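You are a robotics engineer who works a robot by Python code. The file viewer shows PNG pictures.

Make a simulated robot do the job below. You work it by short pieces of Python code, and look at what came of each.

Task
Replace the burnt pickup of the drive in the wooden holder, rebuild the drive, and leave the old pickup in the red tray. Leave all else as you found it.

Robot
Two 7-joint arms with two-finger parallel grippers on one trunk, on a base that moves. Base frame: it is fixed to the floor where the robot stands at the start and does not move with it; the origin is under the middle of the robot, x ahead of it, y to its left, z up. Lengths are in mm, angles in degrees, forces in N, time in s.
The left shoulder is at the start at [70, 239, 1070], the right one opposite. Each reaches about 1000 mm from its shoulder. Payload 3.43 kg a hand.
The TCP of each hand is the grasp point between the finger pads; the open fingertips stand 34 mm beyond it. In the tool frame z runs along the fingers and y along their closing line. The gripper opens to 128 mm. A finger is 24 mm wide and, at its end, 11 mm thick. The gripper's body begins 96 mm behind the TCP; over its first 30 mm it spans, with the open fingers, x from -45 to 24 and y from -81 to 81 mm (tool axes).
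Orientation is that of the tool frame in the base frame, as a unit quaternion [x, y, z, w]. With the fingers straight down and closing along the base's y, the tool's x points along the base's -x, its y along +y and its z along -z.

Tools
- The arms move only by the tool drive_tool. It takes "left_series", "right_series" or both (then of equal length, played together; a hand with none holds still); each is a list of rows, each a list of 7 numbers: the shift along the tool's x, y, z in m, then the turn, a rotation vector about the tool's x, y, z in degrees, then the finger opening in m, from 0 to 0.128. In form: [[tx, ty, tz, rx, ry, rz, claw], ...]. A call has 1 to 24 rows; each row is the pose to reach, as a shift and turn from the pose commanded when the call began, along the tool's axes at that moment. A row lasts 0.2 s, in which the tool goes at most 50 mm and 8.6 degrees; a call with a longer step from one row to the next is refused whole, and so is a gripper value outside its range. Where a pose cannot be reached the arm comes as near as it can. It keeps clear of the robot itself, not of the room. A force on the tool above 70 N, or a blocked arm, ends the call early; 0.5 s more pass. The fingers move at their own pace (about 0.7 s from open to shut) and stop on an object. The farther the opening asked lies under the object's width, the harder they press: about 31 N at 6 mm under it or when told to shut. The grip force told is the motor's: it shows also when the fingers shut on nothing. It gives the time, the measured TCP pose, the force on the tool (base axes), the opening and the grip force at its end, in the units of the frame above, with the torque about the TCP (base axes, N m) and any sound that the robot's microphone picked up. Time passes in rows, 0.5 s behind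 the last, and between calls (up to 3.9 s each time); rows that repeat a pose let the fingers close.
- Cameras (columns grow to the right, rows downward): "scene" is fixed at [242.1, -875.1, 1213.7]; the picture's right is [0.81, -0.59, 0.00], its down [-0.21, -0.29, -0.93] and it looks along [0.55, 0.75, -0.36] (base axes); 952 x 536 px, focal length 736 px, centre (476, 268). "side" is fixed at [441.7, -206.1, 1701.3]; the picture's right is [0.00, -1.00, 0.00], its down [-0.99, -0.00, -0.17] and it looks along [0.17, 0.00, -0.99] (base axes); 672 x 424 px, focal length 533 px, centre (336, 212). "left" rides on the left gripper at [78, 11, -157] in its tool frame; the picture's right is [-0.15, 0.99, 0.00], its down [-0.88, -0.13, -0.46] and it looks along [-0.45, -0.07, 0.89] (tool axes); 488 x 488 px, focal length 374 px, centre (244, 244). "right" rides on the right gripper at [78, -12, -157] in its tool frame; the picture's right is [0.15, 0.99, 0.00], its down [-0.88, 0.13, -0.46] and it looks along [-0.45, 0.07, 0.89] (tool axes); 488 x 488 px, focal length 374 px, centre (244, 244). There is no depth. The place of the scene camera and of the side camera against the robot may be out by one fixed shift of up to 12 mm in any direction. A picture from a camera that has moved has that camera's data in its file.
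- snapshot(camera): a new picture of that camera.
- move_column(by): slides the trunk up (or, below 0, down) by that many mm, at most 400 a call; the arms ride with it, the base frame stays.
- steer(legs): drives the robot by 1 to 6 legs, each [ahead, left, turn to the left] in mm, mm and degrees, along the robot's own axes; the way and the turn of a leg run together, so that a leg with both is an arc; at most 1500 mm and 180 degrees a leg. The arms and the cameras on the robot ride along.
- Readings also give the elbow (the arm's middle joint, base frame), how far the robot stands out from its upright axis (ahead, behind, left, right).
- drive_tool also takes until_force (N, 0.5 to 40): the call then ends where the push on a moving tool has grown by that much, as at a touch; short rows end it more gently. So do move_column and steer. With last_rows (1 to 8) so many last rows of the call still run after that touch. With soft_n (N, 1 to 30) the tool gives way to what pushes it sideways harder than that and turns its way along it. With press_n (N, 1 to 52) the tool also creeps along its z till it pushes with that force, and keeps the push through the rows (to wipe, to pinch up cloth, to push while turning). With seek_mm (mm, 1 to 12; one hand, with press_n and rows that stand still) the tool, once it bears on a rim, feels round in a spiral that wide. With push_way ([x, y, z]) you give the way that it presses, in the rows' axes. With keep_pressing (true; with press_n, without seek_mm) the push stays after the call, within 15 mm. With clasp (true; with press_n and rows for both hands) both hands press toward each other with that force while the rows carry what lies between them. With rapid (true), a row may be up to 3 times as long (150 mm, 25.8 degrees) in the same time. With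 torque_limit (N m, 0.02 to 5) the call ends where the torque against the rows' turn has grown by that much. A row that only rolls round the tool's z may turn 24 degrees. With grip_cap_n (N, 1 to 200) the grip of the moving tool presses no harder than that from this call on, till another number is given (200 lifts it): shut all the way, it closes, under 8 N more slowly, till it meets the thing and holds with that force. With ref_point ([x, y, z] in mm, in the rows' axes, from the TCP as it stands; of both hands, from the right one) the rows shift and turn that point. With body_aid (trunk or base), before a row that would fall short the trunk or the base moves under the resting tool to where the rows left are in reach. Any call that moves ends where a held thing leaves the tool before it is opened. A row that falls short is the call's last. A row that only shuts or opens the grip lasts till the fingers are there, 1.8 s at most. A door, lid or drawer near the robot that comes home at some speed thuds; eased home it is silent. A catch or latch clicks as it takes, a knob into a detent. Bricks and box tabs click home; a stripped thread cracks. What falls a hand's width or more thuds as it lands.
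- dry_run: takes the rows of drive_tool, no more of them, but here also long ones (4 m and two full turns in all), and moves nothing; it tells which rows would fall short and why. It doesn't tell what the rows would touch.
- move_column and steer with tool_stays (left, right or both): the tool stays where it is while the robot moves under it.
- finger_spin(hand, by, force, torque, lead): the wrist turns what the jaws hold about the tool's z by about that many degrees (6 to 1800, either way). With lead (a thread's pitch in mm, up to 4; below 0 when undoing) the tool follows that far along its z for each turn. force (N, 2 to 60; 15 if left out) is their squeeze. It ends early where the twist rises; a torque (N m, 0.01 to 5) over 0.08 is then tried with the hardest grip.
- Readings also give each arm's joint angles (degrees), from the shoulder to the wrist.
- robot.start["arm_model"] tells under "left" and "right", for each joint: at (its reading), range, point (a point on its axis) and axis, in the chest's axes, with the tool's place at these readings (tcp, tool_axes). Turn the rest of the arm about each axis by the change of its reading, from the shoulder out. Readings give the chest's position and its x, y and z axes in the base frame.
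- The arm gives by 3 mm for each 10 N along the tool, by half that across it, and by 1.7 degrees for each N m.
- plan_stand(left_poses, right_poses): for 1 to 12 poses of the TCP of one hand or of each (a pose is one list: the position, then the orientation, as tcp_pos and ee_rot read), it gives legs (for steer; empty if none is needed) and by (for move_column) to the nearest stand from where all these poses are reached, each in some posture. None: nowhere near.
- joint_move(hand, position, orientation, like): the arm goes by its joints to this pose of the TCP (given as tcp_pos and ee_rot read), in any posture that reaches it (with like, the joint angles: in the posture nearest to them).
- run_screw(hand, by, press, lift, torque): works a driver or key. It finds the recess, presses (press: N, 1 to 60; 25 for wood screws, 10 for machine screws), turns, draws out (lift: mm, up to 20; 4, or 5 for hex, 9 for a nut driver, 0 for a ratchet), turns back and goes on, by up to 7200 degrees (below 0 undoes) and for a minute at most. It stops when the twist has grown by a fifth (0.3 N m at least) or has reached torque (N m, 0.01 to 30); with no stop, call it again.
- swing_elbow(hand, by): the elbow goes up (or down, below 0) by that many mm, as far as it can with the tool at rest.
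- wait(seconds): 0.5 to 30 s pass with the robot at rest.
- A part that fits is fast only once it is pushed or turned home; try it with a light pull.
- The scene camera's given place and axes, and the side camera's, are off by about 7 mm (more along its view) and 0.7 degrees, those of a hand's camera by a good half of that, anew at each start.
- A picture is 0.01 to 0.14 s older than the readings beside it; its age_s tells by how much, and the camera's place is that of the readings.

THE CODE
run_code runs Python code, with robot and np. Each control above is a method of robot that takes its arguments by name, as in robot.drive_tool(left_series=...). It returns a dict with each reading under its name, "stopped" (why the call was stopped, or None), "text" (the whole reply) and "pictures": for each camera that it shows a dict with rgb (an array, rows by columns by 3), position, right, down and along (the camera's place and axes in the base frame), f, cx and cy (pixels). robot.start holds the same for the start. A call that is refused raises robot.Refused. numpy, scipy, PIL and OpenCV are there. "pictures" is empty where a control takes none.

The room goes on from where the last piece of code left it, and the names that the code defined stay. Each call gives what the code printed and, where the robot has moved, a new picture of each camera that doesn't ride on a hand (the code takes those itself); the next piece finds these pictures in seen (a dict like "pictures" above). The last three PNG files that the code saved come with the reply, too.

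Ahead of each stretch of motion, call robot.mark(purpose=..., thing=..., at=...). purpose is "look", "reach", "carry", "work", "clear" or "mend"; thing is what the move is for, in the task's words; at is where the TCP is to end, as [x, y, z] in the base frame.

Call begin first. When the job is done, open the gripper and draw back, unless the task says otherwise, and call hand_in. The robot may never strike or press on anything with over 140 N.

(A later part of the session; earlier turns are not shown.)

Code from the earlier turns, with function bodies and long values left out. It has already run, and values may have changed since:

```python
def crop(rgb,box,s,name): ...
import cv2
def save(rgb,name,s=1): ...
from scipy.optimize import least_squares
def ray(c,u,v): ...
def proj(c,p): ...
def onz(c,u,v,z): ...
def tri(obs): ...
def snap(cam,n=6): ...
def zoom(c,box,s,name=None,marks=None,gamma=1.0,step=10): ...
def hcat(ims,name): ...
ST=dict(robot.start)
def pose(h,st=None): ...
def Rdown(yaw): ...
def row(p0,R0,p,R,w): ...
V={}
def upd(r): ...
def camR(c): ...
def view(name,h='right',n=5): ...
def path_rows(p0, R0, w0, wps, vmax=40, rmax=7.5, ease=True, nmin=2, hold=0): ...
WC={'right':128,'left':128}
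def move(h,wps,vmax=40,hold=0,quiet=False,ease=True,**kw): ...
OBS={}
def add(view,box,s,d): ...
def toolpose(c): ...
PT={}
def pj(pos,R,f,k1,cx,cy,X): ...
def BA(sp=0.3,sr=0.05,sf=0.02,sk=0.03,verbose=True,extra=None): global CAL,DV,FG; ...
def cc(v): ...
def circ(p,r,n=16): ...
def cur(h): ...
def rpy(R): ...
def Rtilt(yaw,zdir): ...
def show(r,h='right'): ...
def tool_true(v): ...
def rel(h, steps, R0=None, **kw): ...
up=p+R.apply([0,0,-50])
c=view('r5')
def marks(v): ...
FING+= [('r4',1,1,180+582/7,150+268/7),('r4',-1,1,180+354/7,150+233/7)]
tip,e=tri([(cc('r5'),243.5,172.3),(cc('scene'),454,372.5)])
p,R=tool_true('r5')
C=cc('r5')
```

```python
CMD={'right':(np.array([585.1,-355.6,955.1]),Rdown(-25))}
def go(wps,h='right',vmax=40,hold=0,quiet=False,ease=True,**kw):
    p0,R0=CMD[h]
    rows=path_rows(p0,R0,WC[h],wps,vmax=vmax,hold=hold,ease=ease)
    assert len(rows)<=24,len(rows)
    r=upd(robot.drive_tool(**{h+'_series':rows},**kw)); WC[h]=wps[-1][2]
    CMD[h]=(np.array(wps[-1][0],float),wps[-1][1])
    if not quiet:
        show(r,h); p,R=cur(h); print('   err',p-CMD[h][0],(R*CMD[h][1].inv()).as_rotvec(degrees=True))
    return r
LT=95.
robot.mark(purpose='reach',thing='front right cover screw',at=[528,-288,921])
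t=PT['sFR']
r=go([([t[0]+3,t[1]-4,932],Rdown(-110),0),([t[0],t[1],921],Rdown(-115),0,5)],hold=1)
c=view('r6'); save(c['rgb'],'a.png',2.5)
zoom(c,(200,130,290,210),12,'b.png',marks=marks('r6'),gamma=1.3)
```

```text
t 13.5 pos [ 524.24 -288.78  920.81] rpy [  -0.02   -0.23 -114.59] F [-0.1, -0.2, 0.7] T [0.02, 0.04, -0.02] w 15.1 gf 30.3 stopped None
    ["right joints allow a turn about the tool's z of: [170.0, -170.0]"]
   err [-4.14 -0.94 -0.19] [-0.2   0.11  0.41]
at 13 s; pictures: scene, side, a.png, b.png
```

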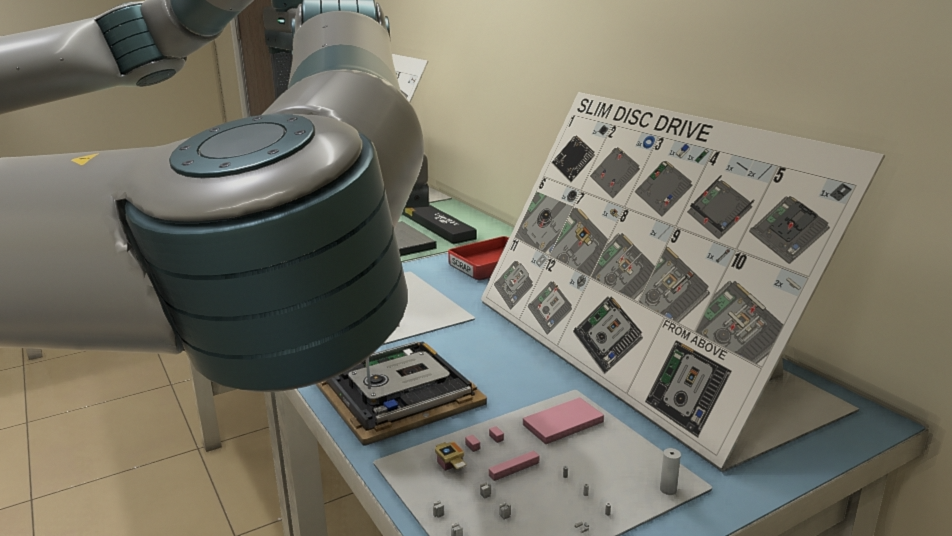

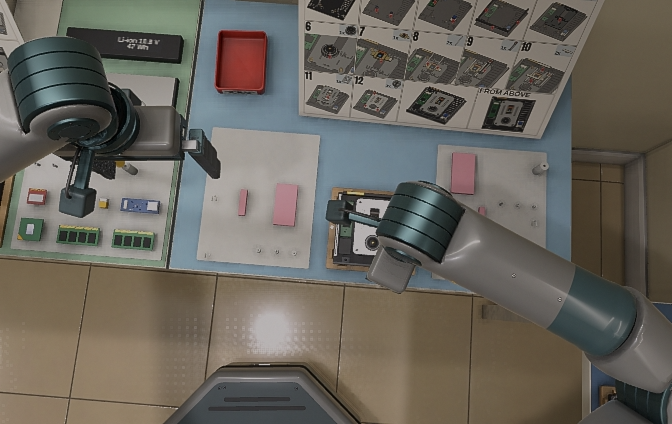

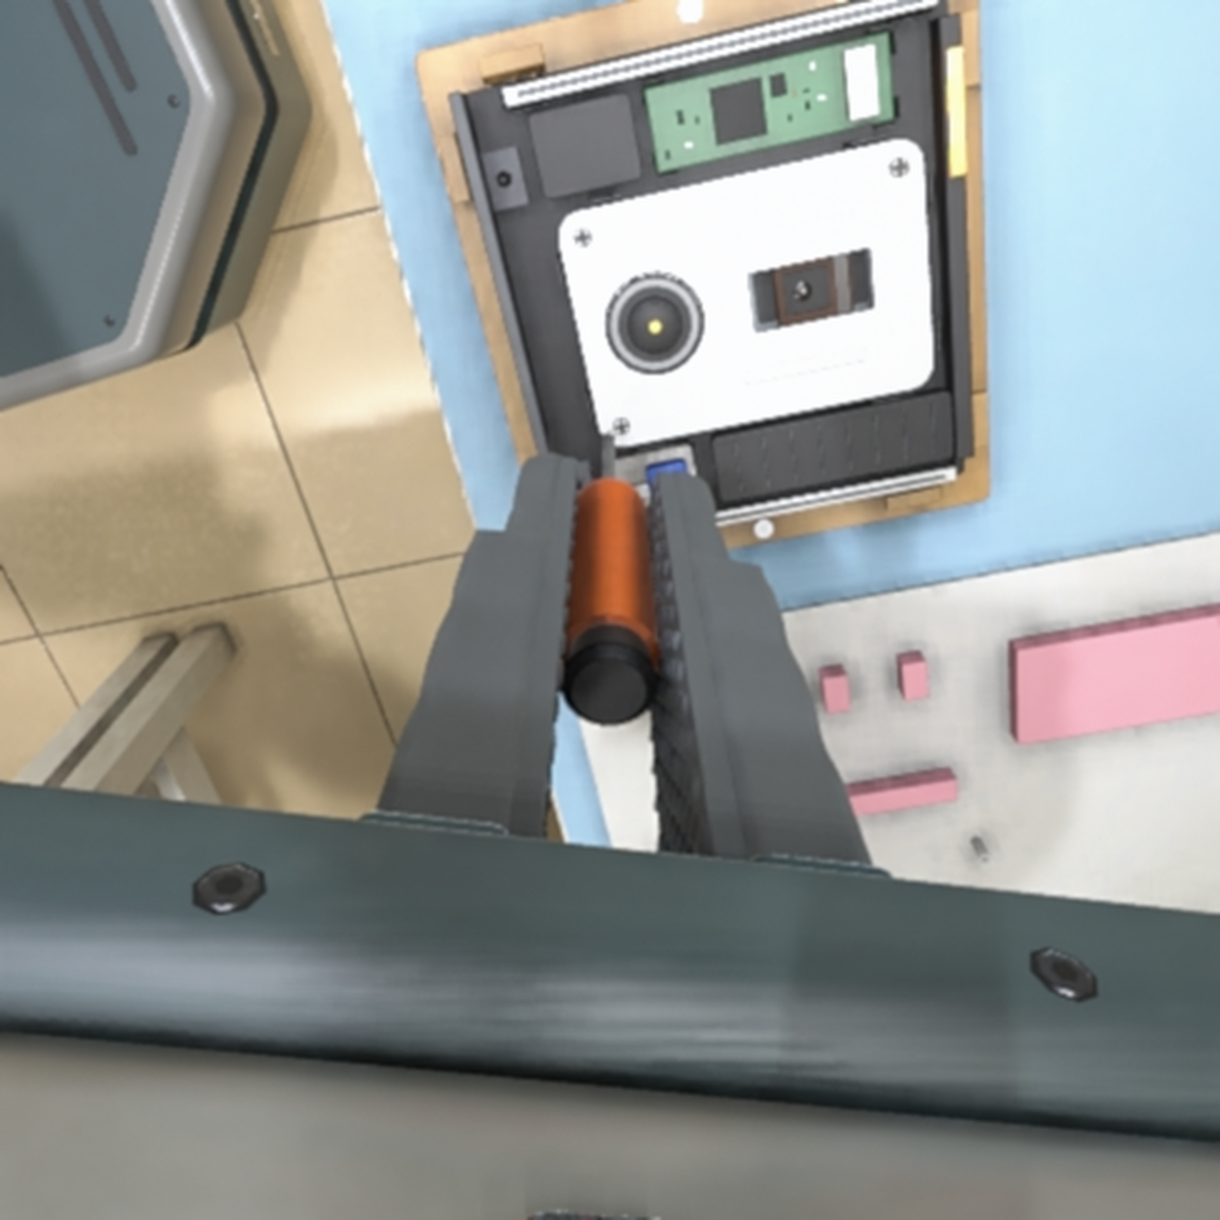

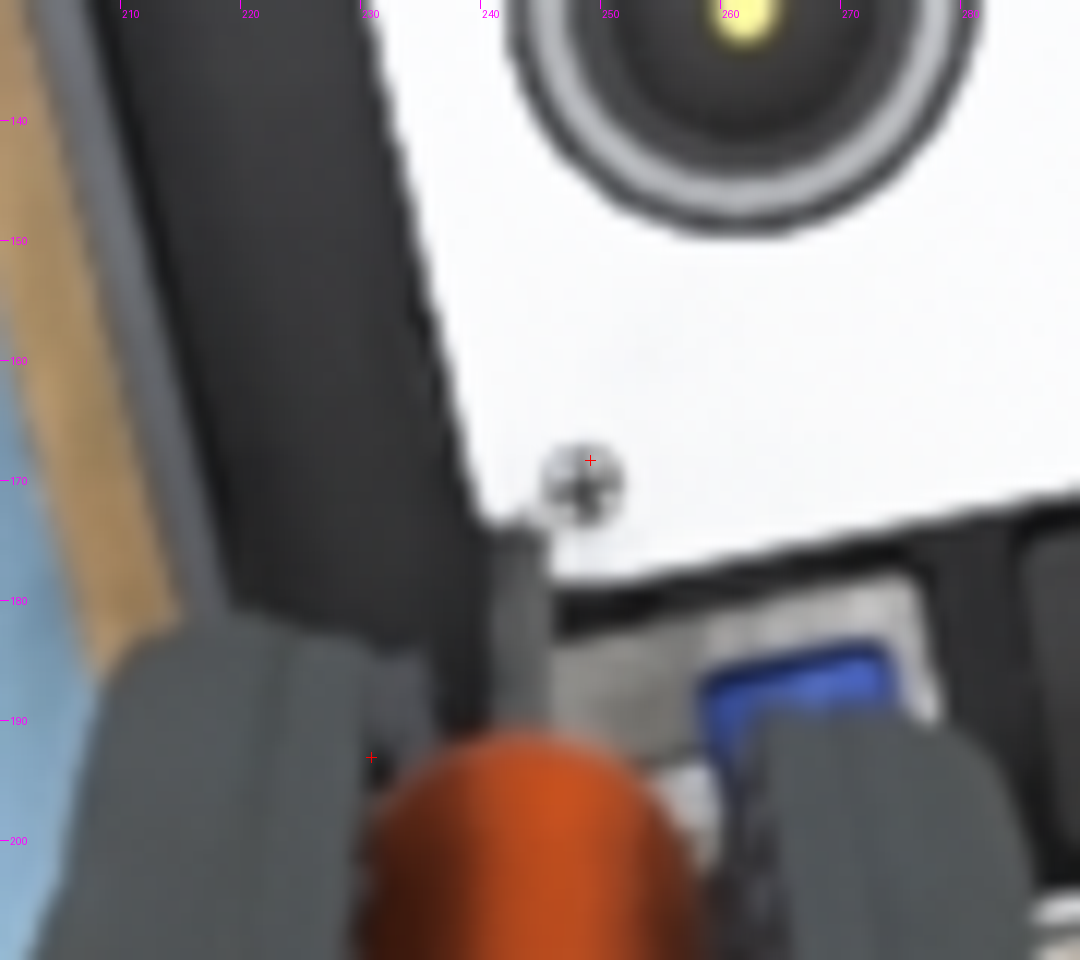

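```python
zoom(V['r6'],(185,0,400,220),6,'a.png',gamma=1.3)
zoom(V['r6'],(320,230,488,350),8,'b.png',gamma=1.3)
V['sc6']=snap('scene',4)
zoom(V['sc6'],(345,350,405,410),14,'c.png')
```

```text
at 13 s; pictures: a.png, b.png, c.png
```

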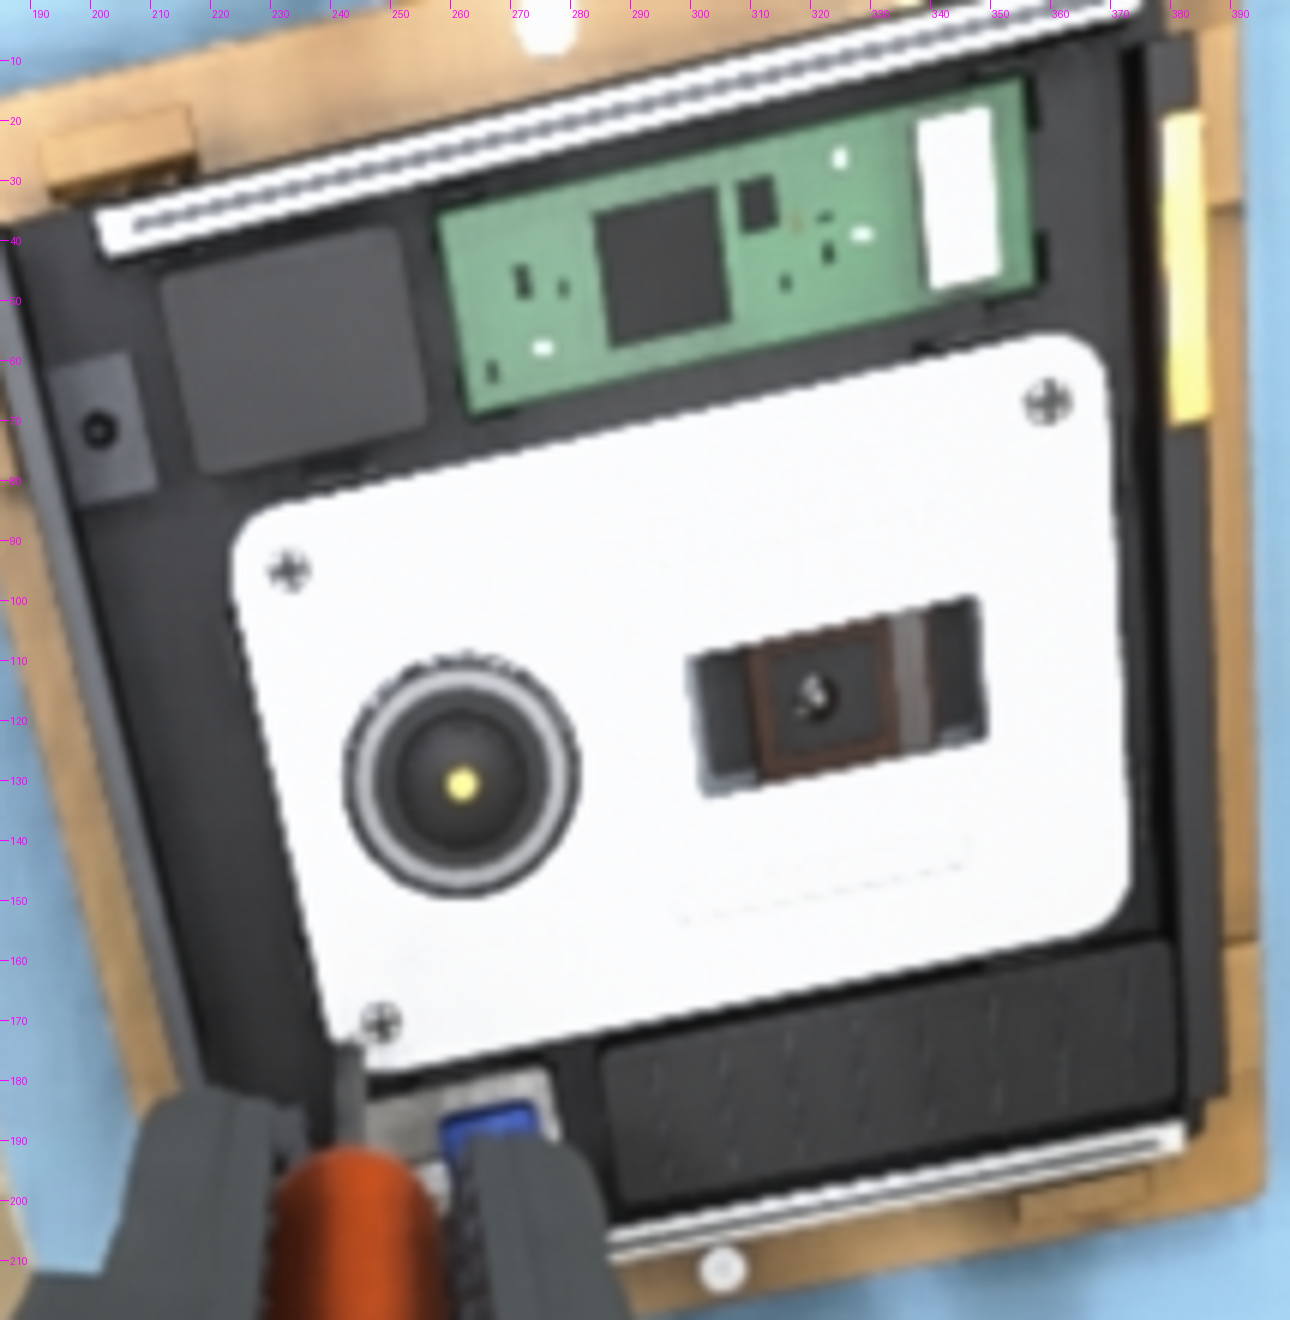

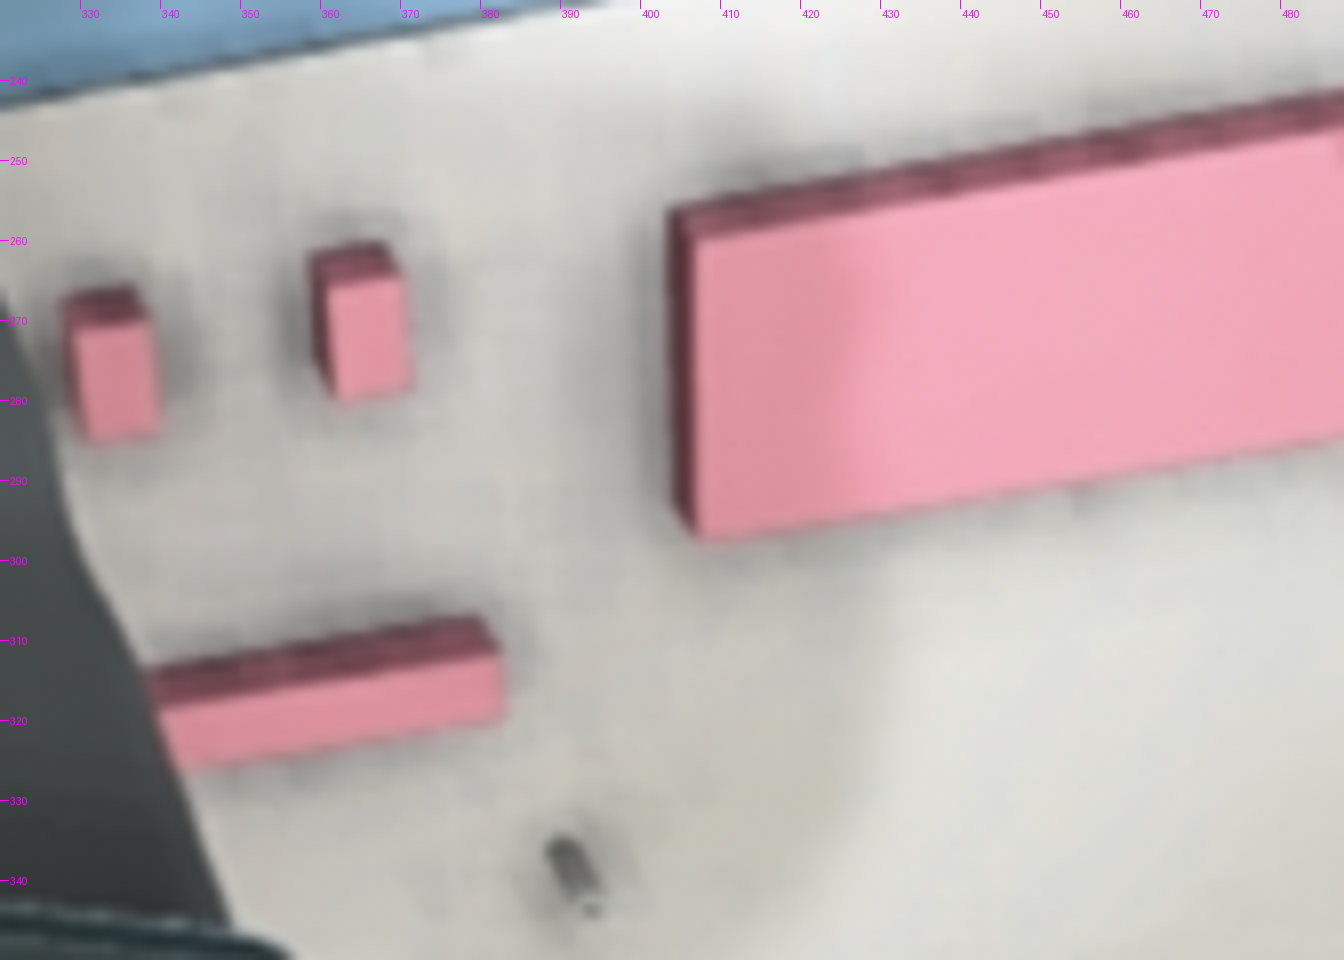

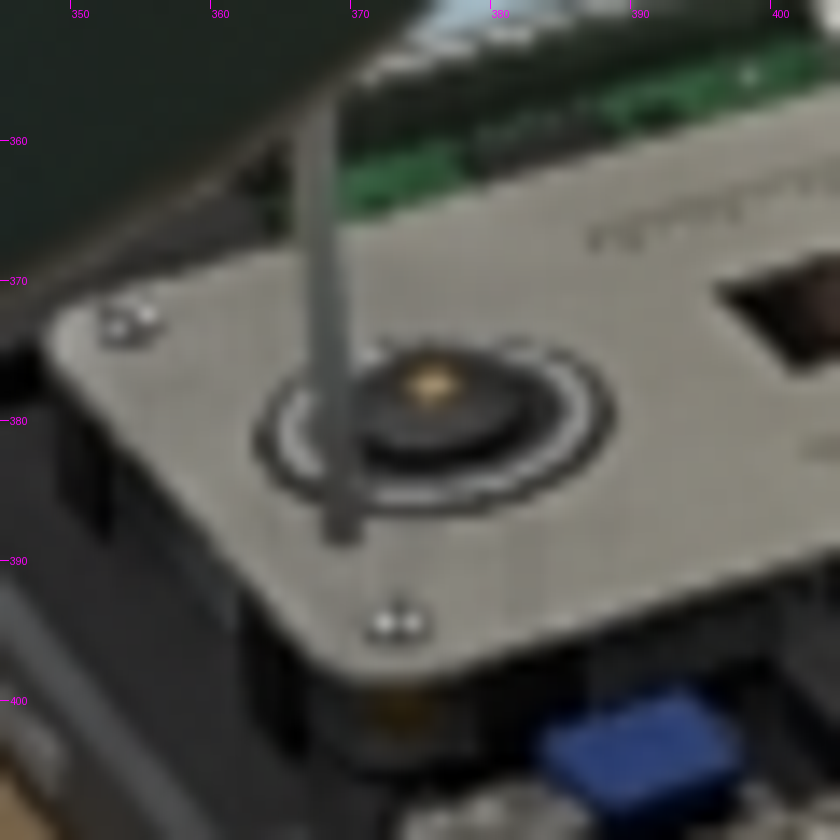

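```python
add('r5',(230,0),6,dict(d1=(1059,499),d2=(1091,778),d3=(1149,752),cA=(1045,566),cB=(1156,541),cC=(1157,649),cD=(1047,671),kA=(1051,835),kB=(1173,812),kC=(1175,871),kD=(1053,893),pB=(1180,398)))
add('r6',(185,0),6,dict(d1=(542,347),d2=(862,233),d3=(840,158),cA=(610,351),cB=(592,213),cC=(719,184),cD=(733,322),kA=(929,291),kB=(916,122),kC=(990,106),kD=(1001,274),pB=(438,216),
  sFL=(289,570),sBL=(1048,401),sFR=(381,1023),spin=(462,784),holeL=(99,429),boltR=(723,1269),boltL=(547,26),wB=(684,655),wA=(702,800),wC=(978,593),wD=(990,741)))
add('r6',(320,230),8,dict(bB=(695,241),bA=(699,545),s1B=(73,326),s1C=(151,319),s1D=(161,438),s1A=(86,447),s2B=(326,287),s2C=(405,276),s2D=(413,393),s2A=(336,404),lC=(501,652),lD=(508,721),p3=(592,911)))
add('scene',(345,350),14,dict(sFL=(131,320)))
s=BA(sp=0.5,sr=0.07,sf=0.005,sk=0.002)
for k in ['sFR','sFL','sBL','spin','wA','wB','wC','wD','p1','p2','p3','hole','mA','mB','mC','mD','lens']: print(k,PT[k],end='; ')
p,R=tool_true('r6'); print('\n',p,rpy(R))
tip,e=tri([(cc('r6'),243.5,174.3),(cc('scene'),369.3,388.2)]); print(tip,e,R.inv().apply(tip-p))
tip,e=tri([(cc('r5'),243.5,174.3),(cc('scene'),454,371.3)]); p5,R5=tool_true('r5');print(tip,e,R5.inv().apply(tip-p5))
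for k in V:
    if 'hand' in V[k] and V[k]['hand']=='right': print(k,V[k]['R'].inv().apply(toolpose(V[k])[0]-V[k]['p']))
```

```text
cost 63.33055298026296 {'r0': 0.21, 'r1': 0.15, 'r2': 0.16, 'r3': 0.09, 'r5': 0.14, 'r6': 0.14, 'scene': 0.23, 'side': 0.22, 'fing': 0.23, 'prior': 0.19}
right [ 0.36  4.5   6.41  0.53 -0.08  0.31] [0.0009, 0.0003] +- [0.37 0.47 0.99 0.13 0.1  0.07] [0.0035, 0.0016]
left [-0.  0.  0. -0.  0.  0.] [0.0, -0.0] +- [3.  3.  5.  0.4 0.4 0.4] [0.005, 0.002]
scene [-5.11 -0.93  6.78 -0.78 -0.48  0.56] [0.0005, -0.0001] +- [1.63 1.92 3.09 0.16 0.12 0.14] [0.0043, 0.002]
side [ 3.5  -1.16  6.62  0.16 -0.31  0.34] [0.0041, -0.0005] +- [4.3  3.81 4.48 0.24 0.28 0.1 ] [0.005, 0.002]
finger [11.66  1.05 33.99]
r0 [-0.12  0.05 -0.52 -0.    0.03  0.02]
r1 [-0.04  0.1   0.1   0.02  0.01 -0.02]
r2 [-0.32 -0.42 -0.15 -0.01  0.07  0.01]
r3 [ 0.18  0.41  0.06  0.01 -0.02  0.  ]
r4 [-0. -0.  0.  0. -0. -0.]
r5 [ 0.02 -0.68 -0.12 -0.08 -0.01  0.01]
r6 [ 0.28  0.45  0.74  0.   -0.03  0.01]
sFR [ 527.93 -288.51  820.01]; sFL [ 532.16 -238.76  820.15]; sBL [ 611.72 -245.39  820.1 ]; spin [ 543.96 -264.71  822.73]; wA [ 569.3  -274.48  819.08]; wB [ 570.65 -259.26  819.04]; wC [ 602.08 -261.94  818.82]; wD [ 600.68 -277.2   819.46]; p1 [ 605.26 -538.49  812.27]; p2 [ 607.59 -510.57  812.4 ]; p3 [ 609.94 -482.71  812.07]; hole [ 667.48 -547.86  839.4 ]; mA [ 470.35 -548.91  802.4 ]; mB [ 485.73 -362.4   801.92]; mC [ 716.14 -381.91  802.47]; mD [ 701.02 -568.21  801.26]; lens [ 537.12 -406.41  817.09]; 
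 [ 524.62 -288.33  921.53] [   0.01   -0.21 -114.58]
[ 524.42 -287.81  828.13] [array([-0.2, -0. ]), array([ 0.2, -0. ])] [ 0.74 -0.41 93.4 ]
[ 581.41 -355.41  858.76] [array([ 0.1, -0.6]), array([ 0.4, -0.2])] [ 0.86 -0.23 94.47]
r0 [-0.65 -1.17 -0.69]
r1 [-0.57  1.27 -0.19]
r2 [-0.94  0.42  0.19]
r3 [-0.36 -0.05  1.83]
r4 [0.22 0.93 1.28]
r5 [-0.34  0.86  0.79]
r6 [ 0.37 -0.46  1.99]
at 13 s; pictures: none, as the robot has not moved
```

```python
d=np.array([3.5,-0.6,-1.5])
r=rel('right',[(d*.6,0),(d,0),(d,0)])
c=view('r7'); V['sc7']=snap('scene',3)
hcat([zoom(c,(220,150,270,200),14,gamma=1.3),zoom(V['sc7'],(350,360,400,410),14)],'a.png')
```

```text
t 14.3 pos [ 529.97 -287.98  919.27] rpy [   0.14   -0.11 -114.51] F [0.9, 0.0, -0.4] T [-0.01, 0.0, 0.02] w 15.1 gf 31.2 stopped None
    ["right joints allow a turn about the tool's z of: [170.0, -170.0]"]
at 14 s; pictures: scene, side, a.png
```

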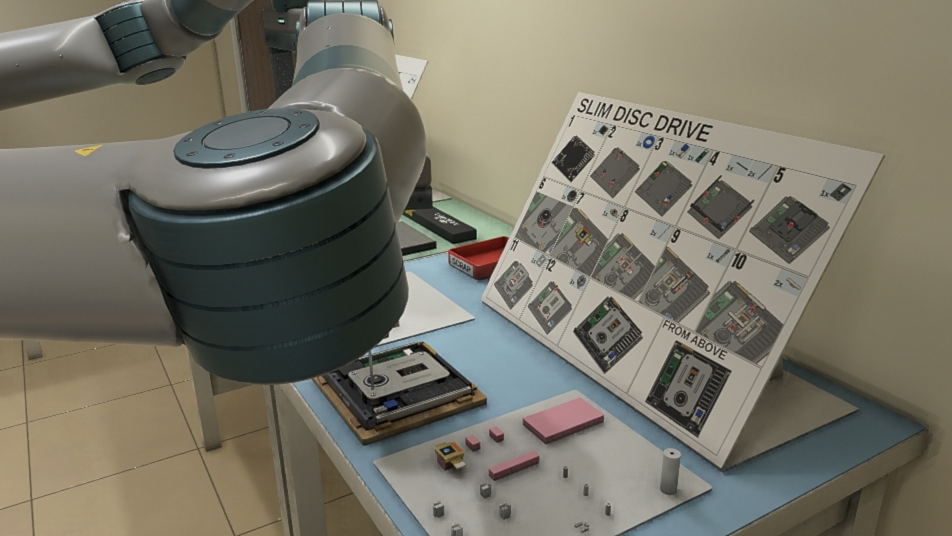

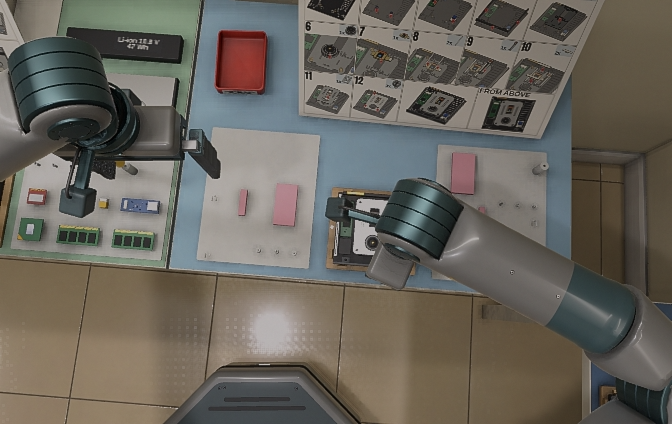

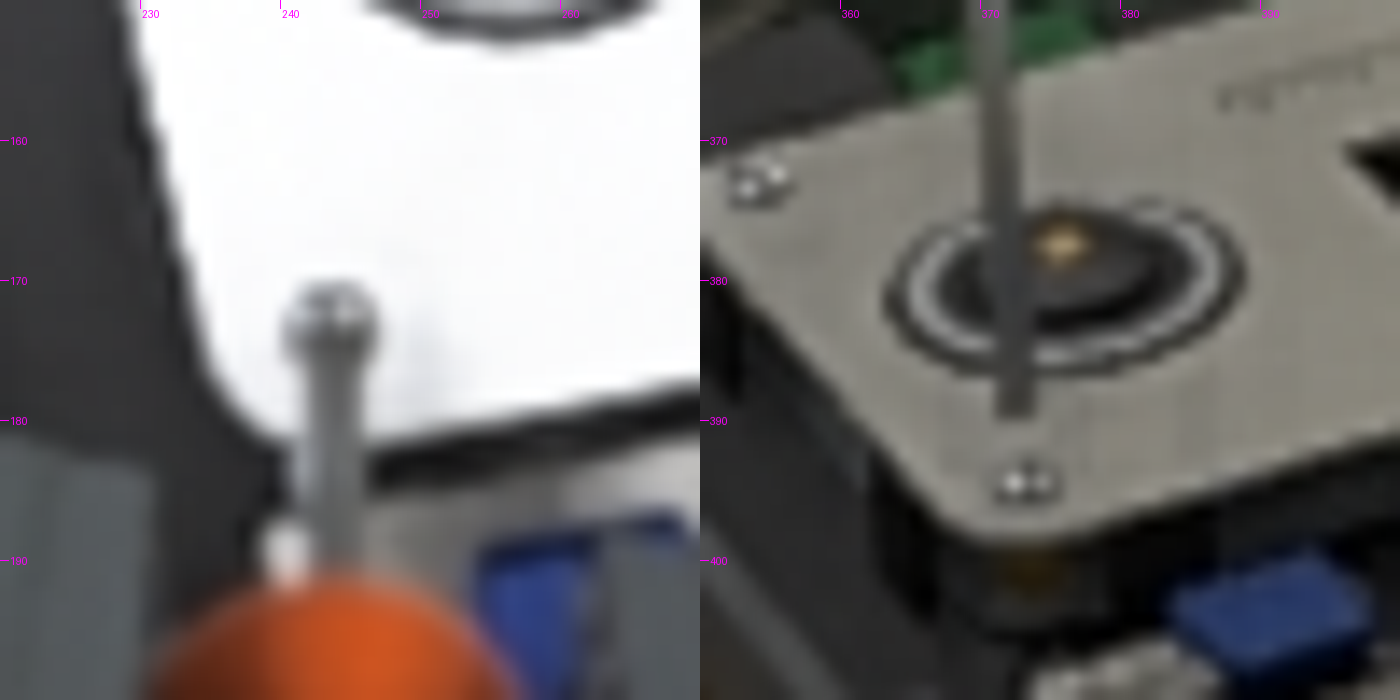

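```python
robot.mark(purpose='work',thing='undo front right cover screw',at=[528,-288.5,916])
r=upd(robot.run_screw(hand='right',by=-1800,press=10,lift=4)); show(r); print({k:v for k,v in r.items() if not k.startswith(('left','right','chest','pictures','text'))})
c=view('r8'); V['sc8']=snap('scene',3)
hcat([zoom(c,(220,150,270,200),14,gamma=1.3),zoom(V['sc8'],(350,360,400,410),14)],'a.png')
save(c['rgb'],'b.png',2)
```

```text
t 84.5 pos [ 527.57 -290.04  919.47] rpy [-0.76 -0.23 20.71] F [-0.2, -0.4, -0.6] T [0.01, 0.01, 0.0] w 15.1 gf 30.8 stopped None
    ['turned: -51.0']
{'stopped': None, 'clock': 84.5, 'trunk travel left (down, up)': [-552.0, 388.0], 'robot x, y, heading': [2.1, -0.4, -0.2], 'stands out': [674.0, 299.0, 384.0, 643.0], 'turned': -51.0}
at 84 s; pictures: scene, side, a.png, b.png
```

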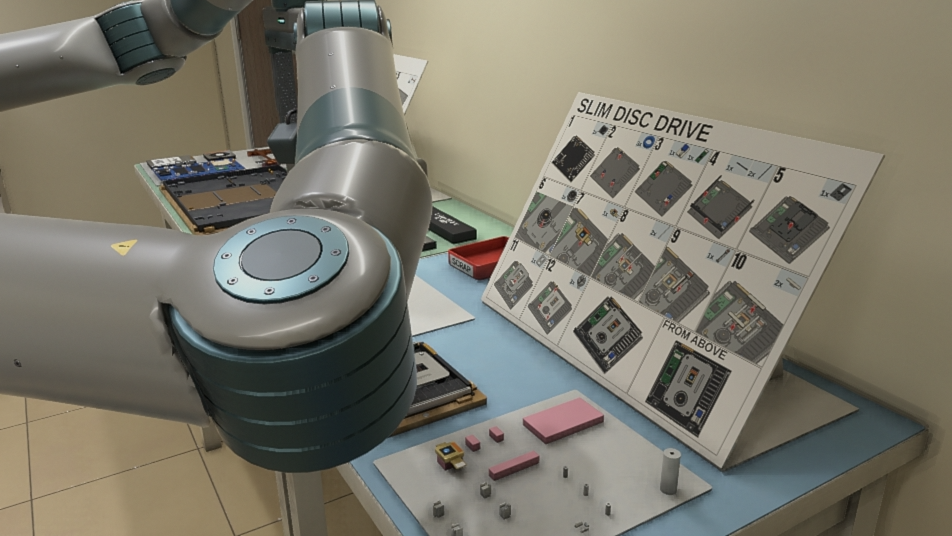

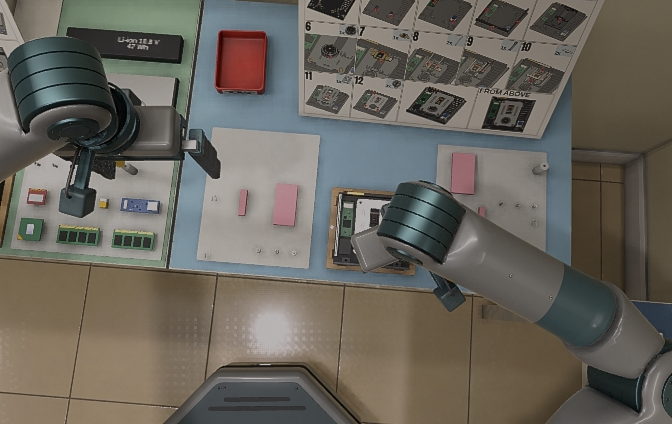

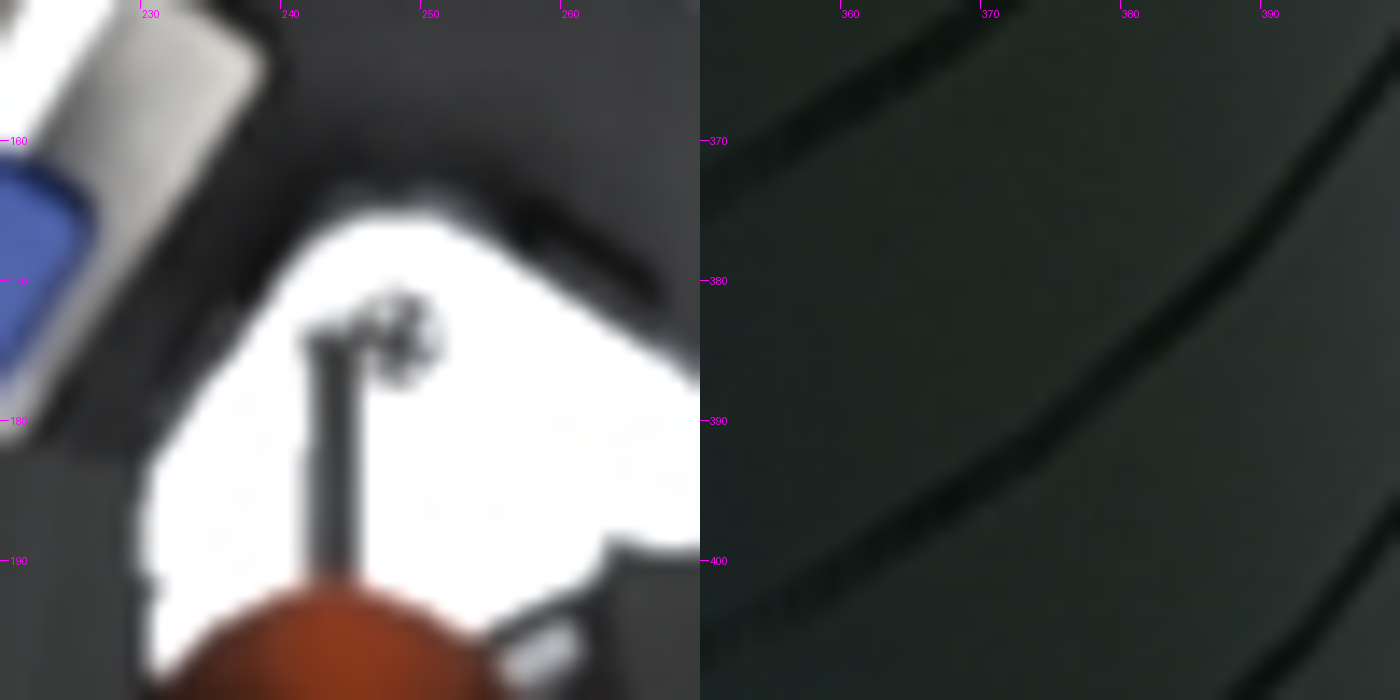

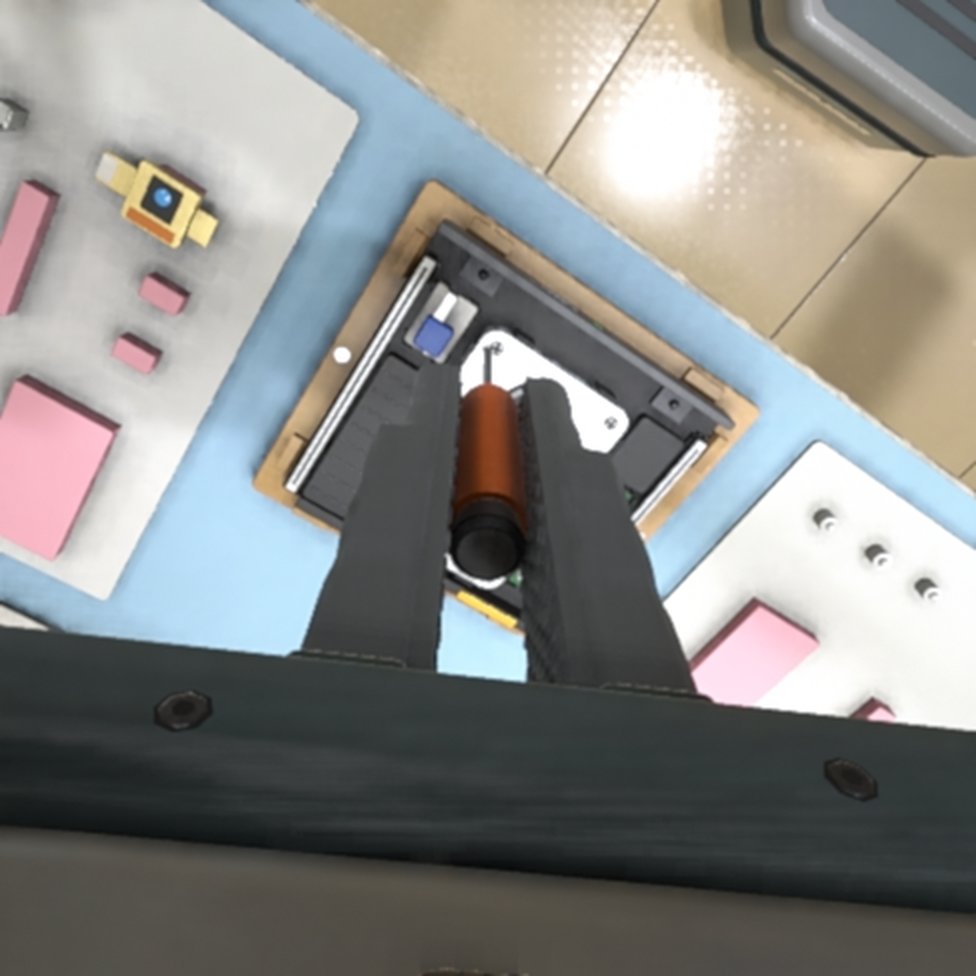

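```python
print(r['text'])
from scipy.ndimage import map_coordinates
def img(c): return c['f32'] if 'f32' in c else c['rgb'].astype(np.float32)
def samp(c,uv,order=1):
    I=img(c); return np.stack([map_coordinates(I[...,k],[uv[...,1]-.5,uv[...,0]-.5],order=order,mode='nearest') for k in range(3)],-1)
def backz(C,uv,z):
    d=np.array(C['along'])+(uv[...,0:1]-C['cx'])/C['f']*C['right']+(uv[...,1:2]-C['cy'])/C['f']*C['down']
    return C['position']+d*((z-C['position'][2])/d[...,2:3])
SKIP=set(['cap'])
def track(v,k,rad=6,sr=4,up=4):
    C=cc(v);X=PT[k];uv=proj(C,X)
    if not(8<uv[0]<480 and 8<uv[1]<312+uv[0]*.1-8) or (X-C['position'])@C['along']<0: return None
    refs=[w for w in OBS[k] if 'hand' in V[w] and w!=v and (k,w) not in AUTO]
    if not refs: return None
    dv=(X-C['position']);dv/=np.linalg.norm(dv)
    w=max(refs,key=lambda w:((X-V[w]['position'])/np.linalg.norm(X-V[w]['position']))@dv)
    Cw=cc(w); off=np.array(OBS[k][w])-proj(Cw,X)
    g=np.arange(-rad*up,rad*up+1)/up; G=np.stack(np.meshgrid(g,g),-1)
    T=samp(V[w],proj(Cw,backz(C,uv+G,X[2]))+off).astype(np.float32)
    g=np.arange(-(rad+sr)*up,(rad+sr)*up+1)/up; G=np.stack(np.meshgrid(g,g),-1)
    I=samp(V[v],uv+G).astype(np.float32)
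    m=cv2.matchTemplate(I,T,cv2.TM_CCOEFF_NORMED); j,i=np.unravel_index(m.argmax(),m.shape)
    if not(0<i<m.shape[1]-1 and 0<j<m.shape[0]-1): return None
    di=.5*(m[j,i-1]-m[j,i+1])/(m[j,i-1]-2*m[j,i]+m[j,i+1]);dj=.5*(m[j-1,i]-m[j+1,i])/(m[j-1,i]-2*m[j,i]+m[j+1,i])
    return uv+[(i+di)/up-sr,(j+dj)/up-sr],m.max()
AUTO=set()
def locate(v,thr=0.86,keep=False,verbose=True,only=None):
    DV.pop(v,None)
    for it in range(2):
        ob={}
        for k in (only or PT):
            if k in SKIP or k not in OBS: continue
            t=track(v,k,sr=5 if it==0 else 2)
            if t is not None and t[1]>thr: ob[k]=t[0]
        if len(ob)<3:
            print('locate: too few',list(ob)); DV.pop(v,None); return tool_true(v)
        X=np.array([PT[k] for k in ob]);U=np.array(list(ob.values()))
        def f(x):
            DV[v]=x; return np.r_[((proj(cc(v),X)-U)/.3).ravel(),x/[.8,.8,.8,.08,.08,.08]]
        s=least_squares(f,np.zeros(6),loss='cauchy',f_scale=1.5); DV[v]=s.x
    e=proj(cc(v),X)-U; n=np.linalg.norm(e,axis=1)
    if keep:
        for k,u,ni in zip(ob,U,n):
            if ni<0.8 and v not in OBS[k]: OBS[k][v]=tuple(u);AUTO.add((k,v))
    p,R=tool_true(v)
    if verbose: print(v,'n',len(ob),'med',np.round(np.median(n),2),'dv',s.x,'TCP',p,'rpy',rpy(R),'out',[k for k,ni in zip(ob,n) if ni>.8])
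    return p,R
for v in('r4','r7','r8'): locate(v,keep=True)
TIP=np.array([0.8,-0.3,95.])
for v in('r6','r7','r8'):
    p,R=tool_true(v); print(v,p+R.apply(TIP),PT['sFR'])
hcat([zoom(V[v],(215,160,275,300),8,gamma=.8) for v in('r5','r7','r8')],'a.png')
```

```text
clock: 84.5
left_tcp_pos: [622.4, 24.9, 1030.9]
left_ee_rot: [0.0, 1.0, 0.002, -0.001]
left_ft_force: [0.3, -0.9, 0.1]
left_torque: [-0.01, -0.03, -0.02]
left_grip_width: 127.8
left_grip_force: 0.1
left_joint angles: [95.4, 12.7, -66.3, 82.6, 92.2, -115.3, 71.6]
left_elbow: [493.2, 304.4, 1124.6]
right_tcp_pos: [528.8, -291.2, 919.3]
right_ee_rot: [-0.18, 0.984, -0.007, 0.003]
right_ft_force: [-0.2, -0.4, -0.6]
right_torque: [0.01, 0.01, 0.0]
right_grip_width: 15.1
right_grip_force: 30.8
right_joint angles: [83.6, 52.6, -66.8, 117.1, -86.1, 108.2, -136.5]
right_elbow: [352.9, -559.9, 1052.4]
trunk travel left (down, up): [-552.0, 388.0]
robot x, y, heading: [2.1, -0.4, -0.2]
stands out: [674.0, 299.0, 384.0, 643.0]
chest position: [5.6, -1.1, 1072.2]
chest axes: [[1.0, 0.0, -0.0044], [0.0, 1.0, 0.0012], [0.0044, -0.0012, 1.0]]
turned: -51.0
r4 n 9 med 0.12 dv [-0.07  0.03  0.25  0.02 -0.02 -0.01] TCP [ 666.86 -548.07  896.4 ] rpy [ 0.69 -1.02 -4.82] out []
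r7 n 32 med 0.12 dv [-1.64  0.02 -0.43  0.02  0.05 -0.03] TCP [ 528.17 -287.88  918.83] rpy [   0.08   -0.1  -114.54] out []
r8 n 13 med 0.38 dv [-0.01 -0.61  0.62 -0.01 -0.   -0.04] TCP [ 527.59 -290.72  920.08] rpy [-0.77 -0.22 20.67] out ['bA', 'lA']
r6 [ 524.55 -287.8   826.53] [ 527.93 -288.51  820.01]
r7 [ 528.29 -287.25  823.82] [ 527.93 -288.51  820.01]
r8 [ 527.74 -292.34  825.09] [ 527.93 -288.51  820.01]
at 84 s; pictures: a.png
```

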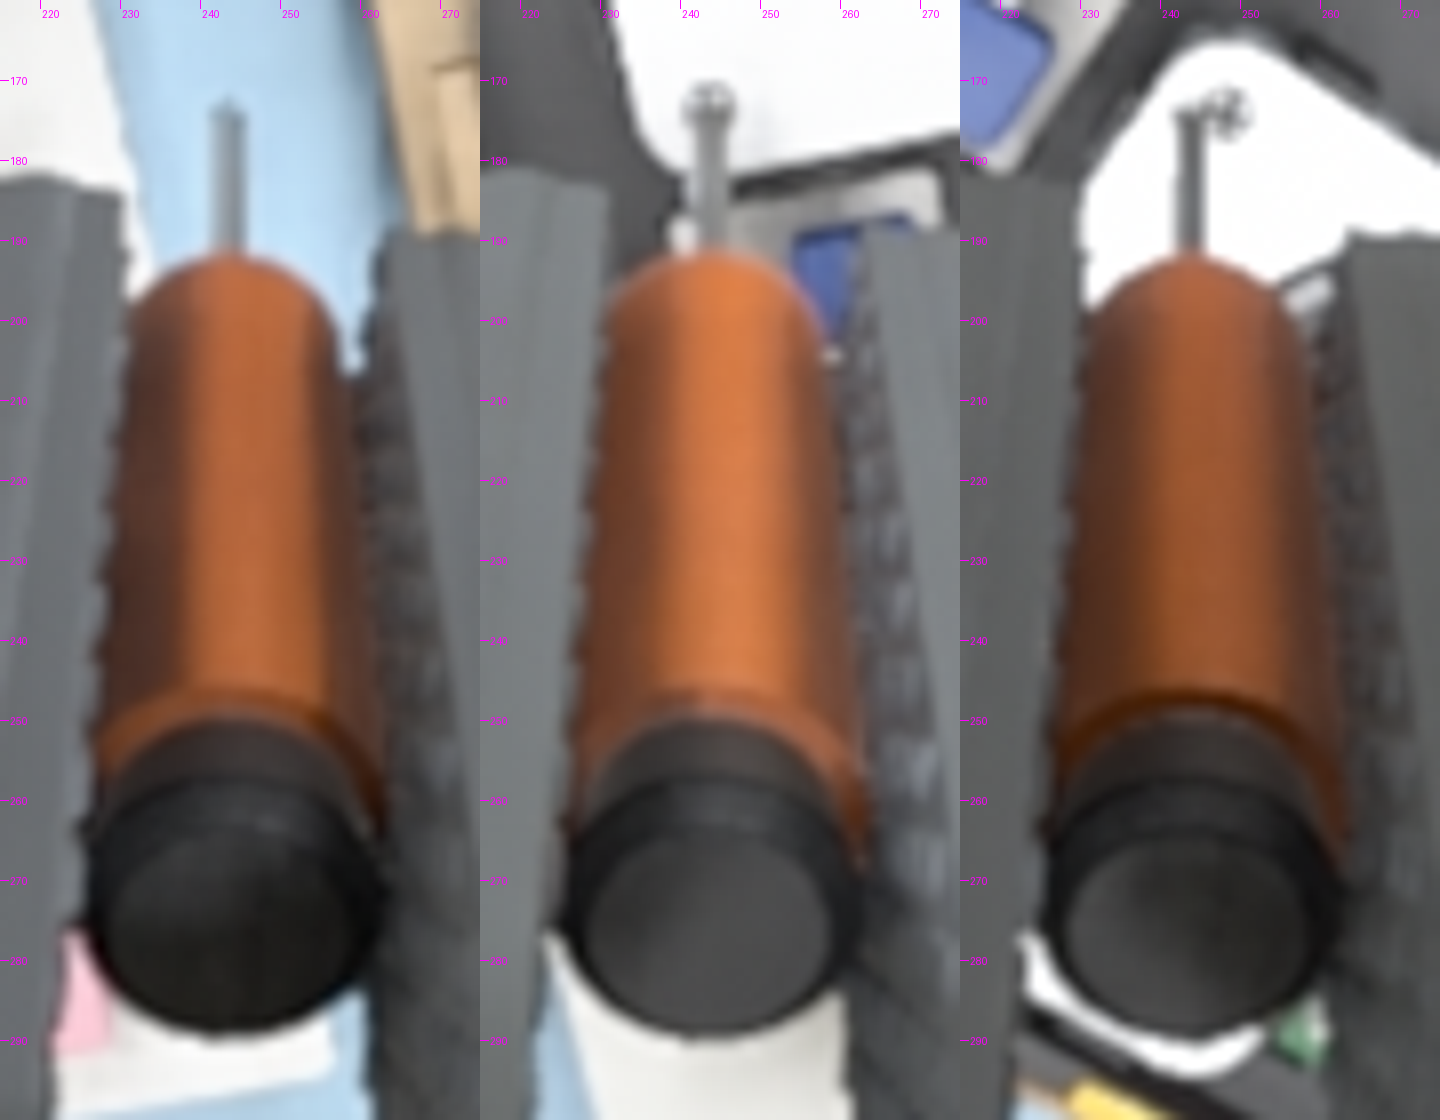

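```python
def resid(v):
    C=cc(v);out={}
    for k in PT:
        if k in SKIP: continue
        t=track(v,k,sr=3)
        if t is not None and t[1]>.75: out[k]=(np.round(t[0]-proj(C,PT[k]),2).tolist(),round(float(t[1]),2))
    return out
print(resid('r8'))
p,R=tool_true('r8')
S=onz(cc('r8'),248.2,174.2,820.0); print(S)
def rollrows(p0,R0,p,yaws,w=0): return [row(p0,R0,p,Rdown(y),w) for y in yaws]
Y0=-249.3
tgt=np.array([S[0],S[1],823.5])-Rdown(Y0).apply(TIP)
yaws=[20.7-7]+list(np.linspace(13.7,Y0,13)[1:])
rows=rollrows(p,R,tgt,yaws); rows+=[rows[-1]]
print(robot.dry_run(right_series=rows)['text'])
robot.mark(purpose='work',thing='undo front right cover screw',at=[528,-288.5,916])
r=upd(robot.drive_tool(right_series=rows)); show(r); print(ST['right_joint angles'])
c=view('r9'); p,R=locate('r9',keep=True); print('tip',p+R.apply(TIP),'tgt',tgt)
zoom(c,(220,150,270,200),14,'a.png',gamma=1.3); save(c['rgb'],'b.png',2)
```

```text
{'bA': ([-0.72, -0.44], 0.93), 'lA': ([-1.11, -0.44], 0.92), 'lB': ([0.18, -0.68], 0.82), 's1A': ([0.23, -0.23], 0.92), 's1B': ([0.11, -0.1], 0.95), 's1C': ([0.21, 0.16], 0.95), 's1D': ([-0.05, 0.02], 0.93), 's2A': ([0.31, -0.33], 0.79), 's2B': ([0.69, -0.26], 0.89), 's2D': ([0.22, 0.28], 0.93), 'lens': ([-0.26, 0.19], 0.98), 'mB': ([-0.11, 0.52], 0.99), 'boltR': ([-0.15, 0.37], 0.98), 'holeR': ([0.09, -0.24], 0.79), 'mC': ([0.13, 0.67], 0.98), 'sFL': ([-0.04, -0.29], 0.95), 'holeL': ([0.14, -0.3], 0.84), 'pB': ([-0.05, -0.31], 0.79)}
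[ 527.87 -288.6   820.  ]
right hand would fall short: row 9, 10, 11, 12, 13, 14 (row 9: joint 6, 7 at its end (1 is at the shoulder); short by 2.0 mm and 141.0 degrees; another posture of the arm reaches the last pose; with body_aid the robot looks for a place from which the rows are in reach)
t 87.6 pos [ 528.31 -288.52  917.81] rpy [  0.32  -0.18 110.88] F [-0.9, -0.8, -0.1] T [-0.05, 0.02, 0.03] w 15.1 gf 31.2 stopped None
    ["right joints allow a turn about the tool's z of: [40.0, -300.0]"]
[97.4, 54.2, -85.1, 116.2, -81.1, 97.9, 131.8]
r9 n 21 med 0.37 dv [-0.41  0.79  1.57  0.03  0.    0.  ] TCP [ 527.89 -287.66  919.42] rpy [  0.32  -0.21 110.88] out ['wA', 'cD']
tip [ 527.85 -288.17  824.42] tgt [ 527.31 -287.95  918.5 ]
at 88 s; pictures: scene, side, a.png, b.png
```

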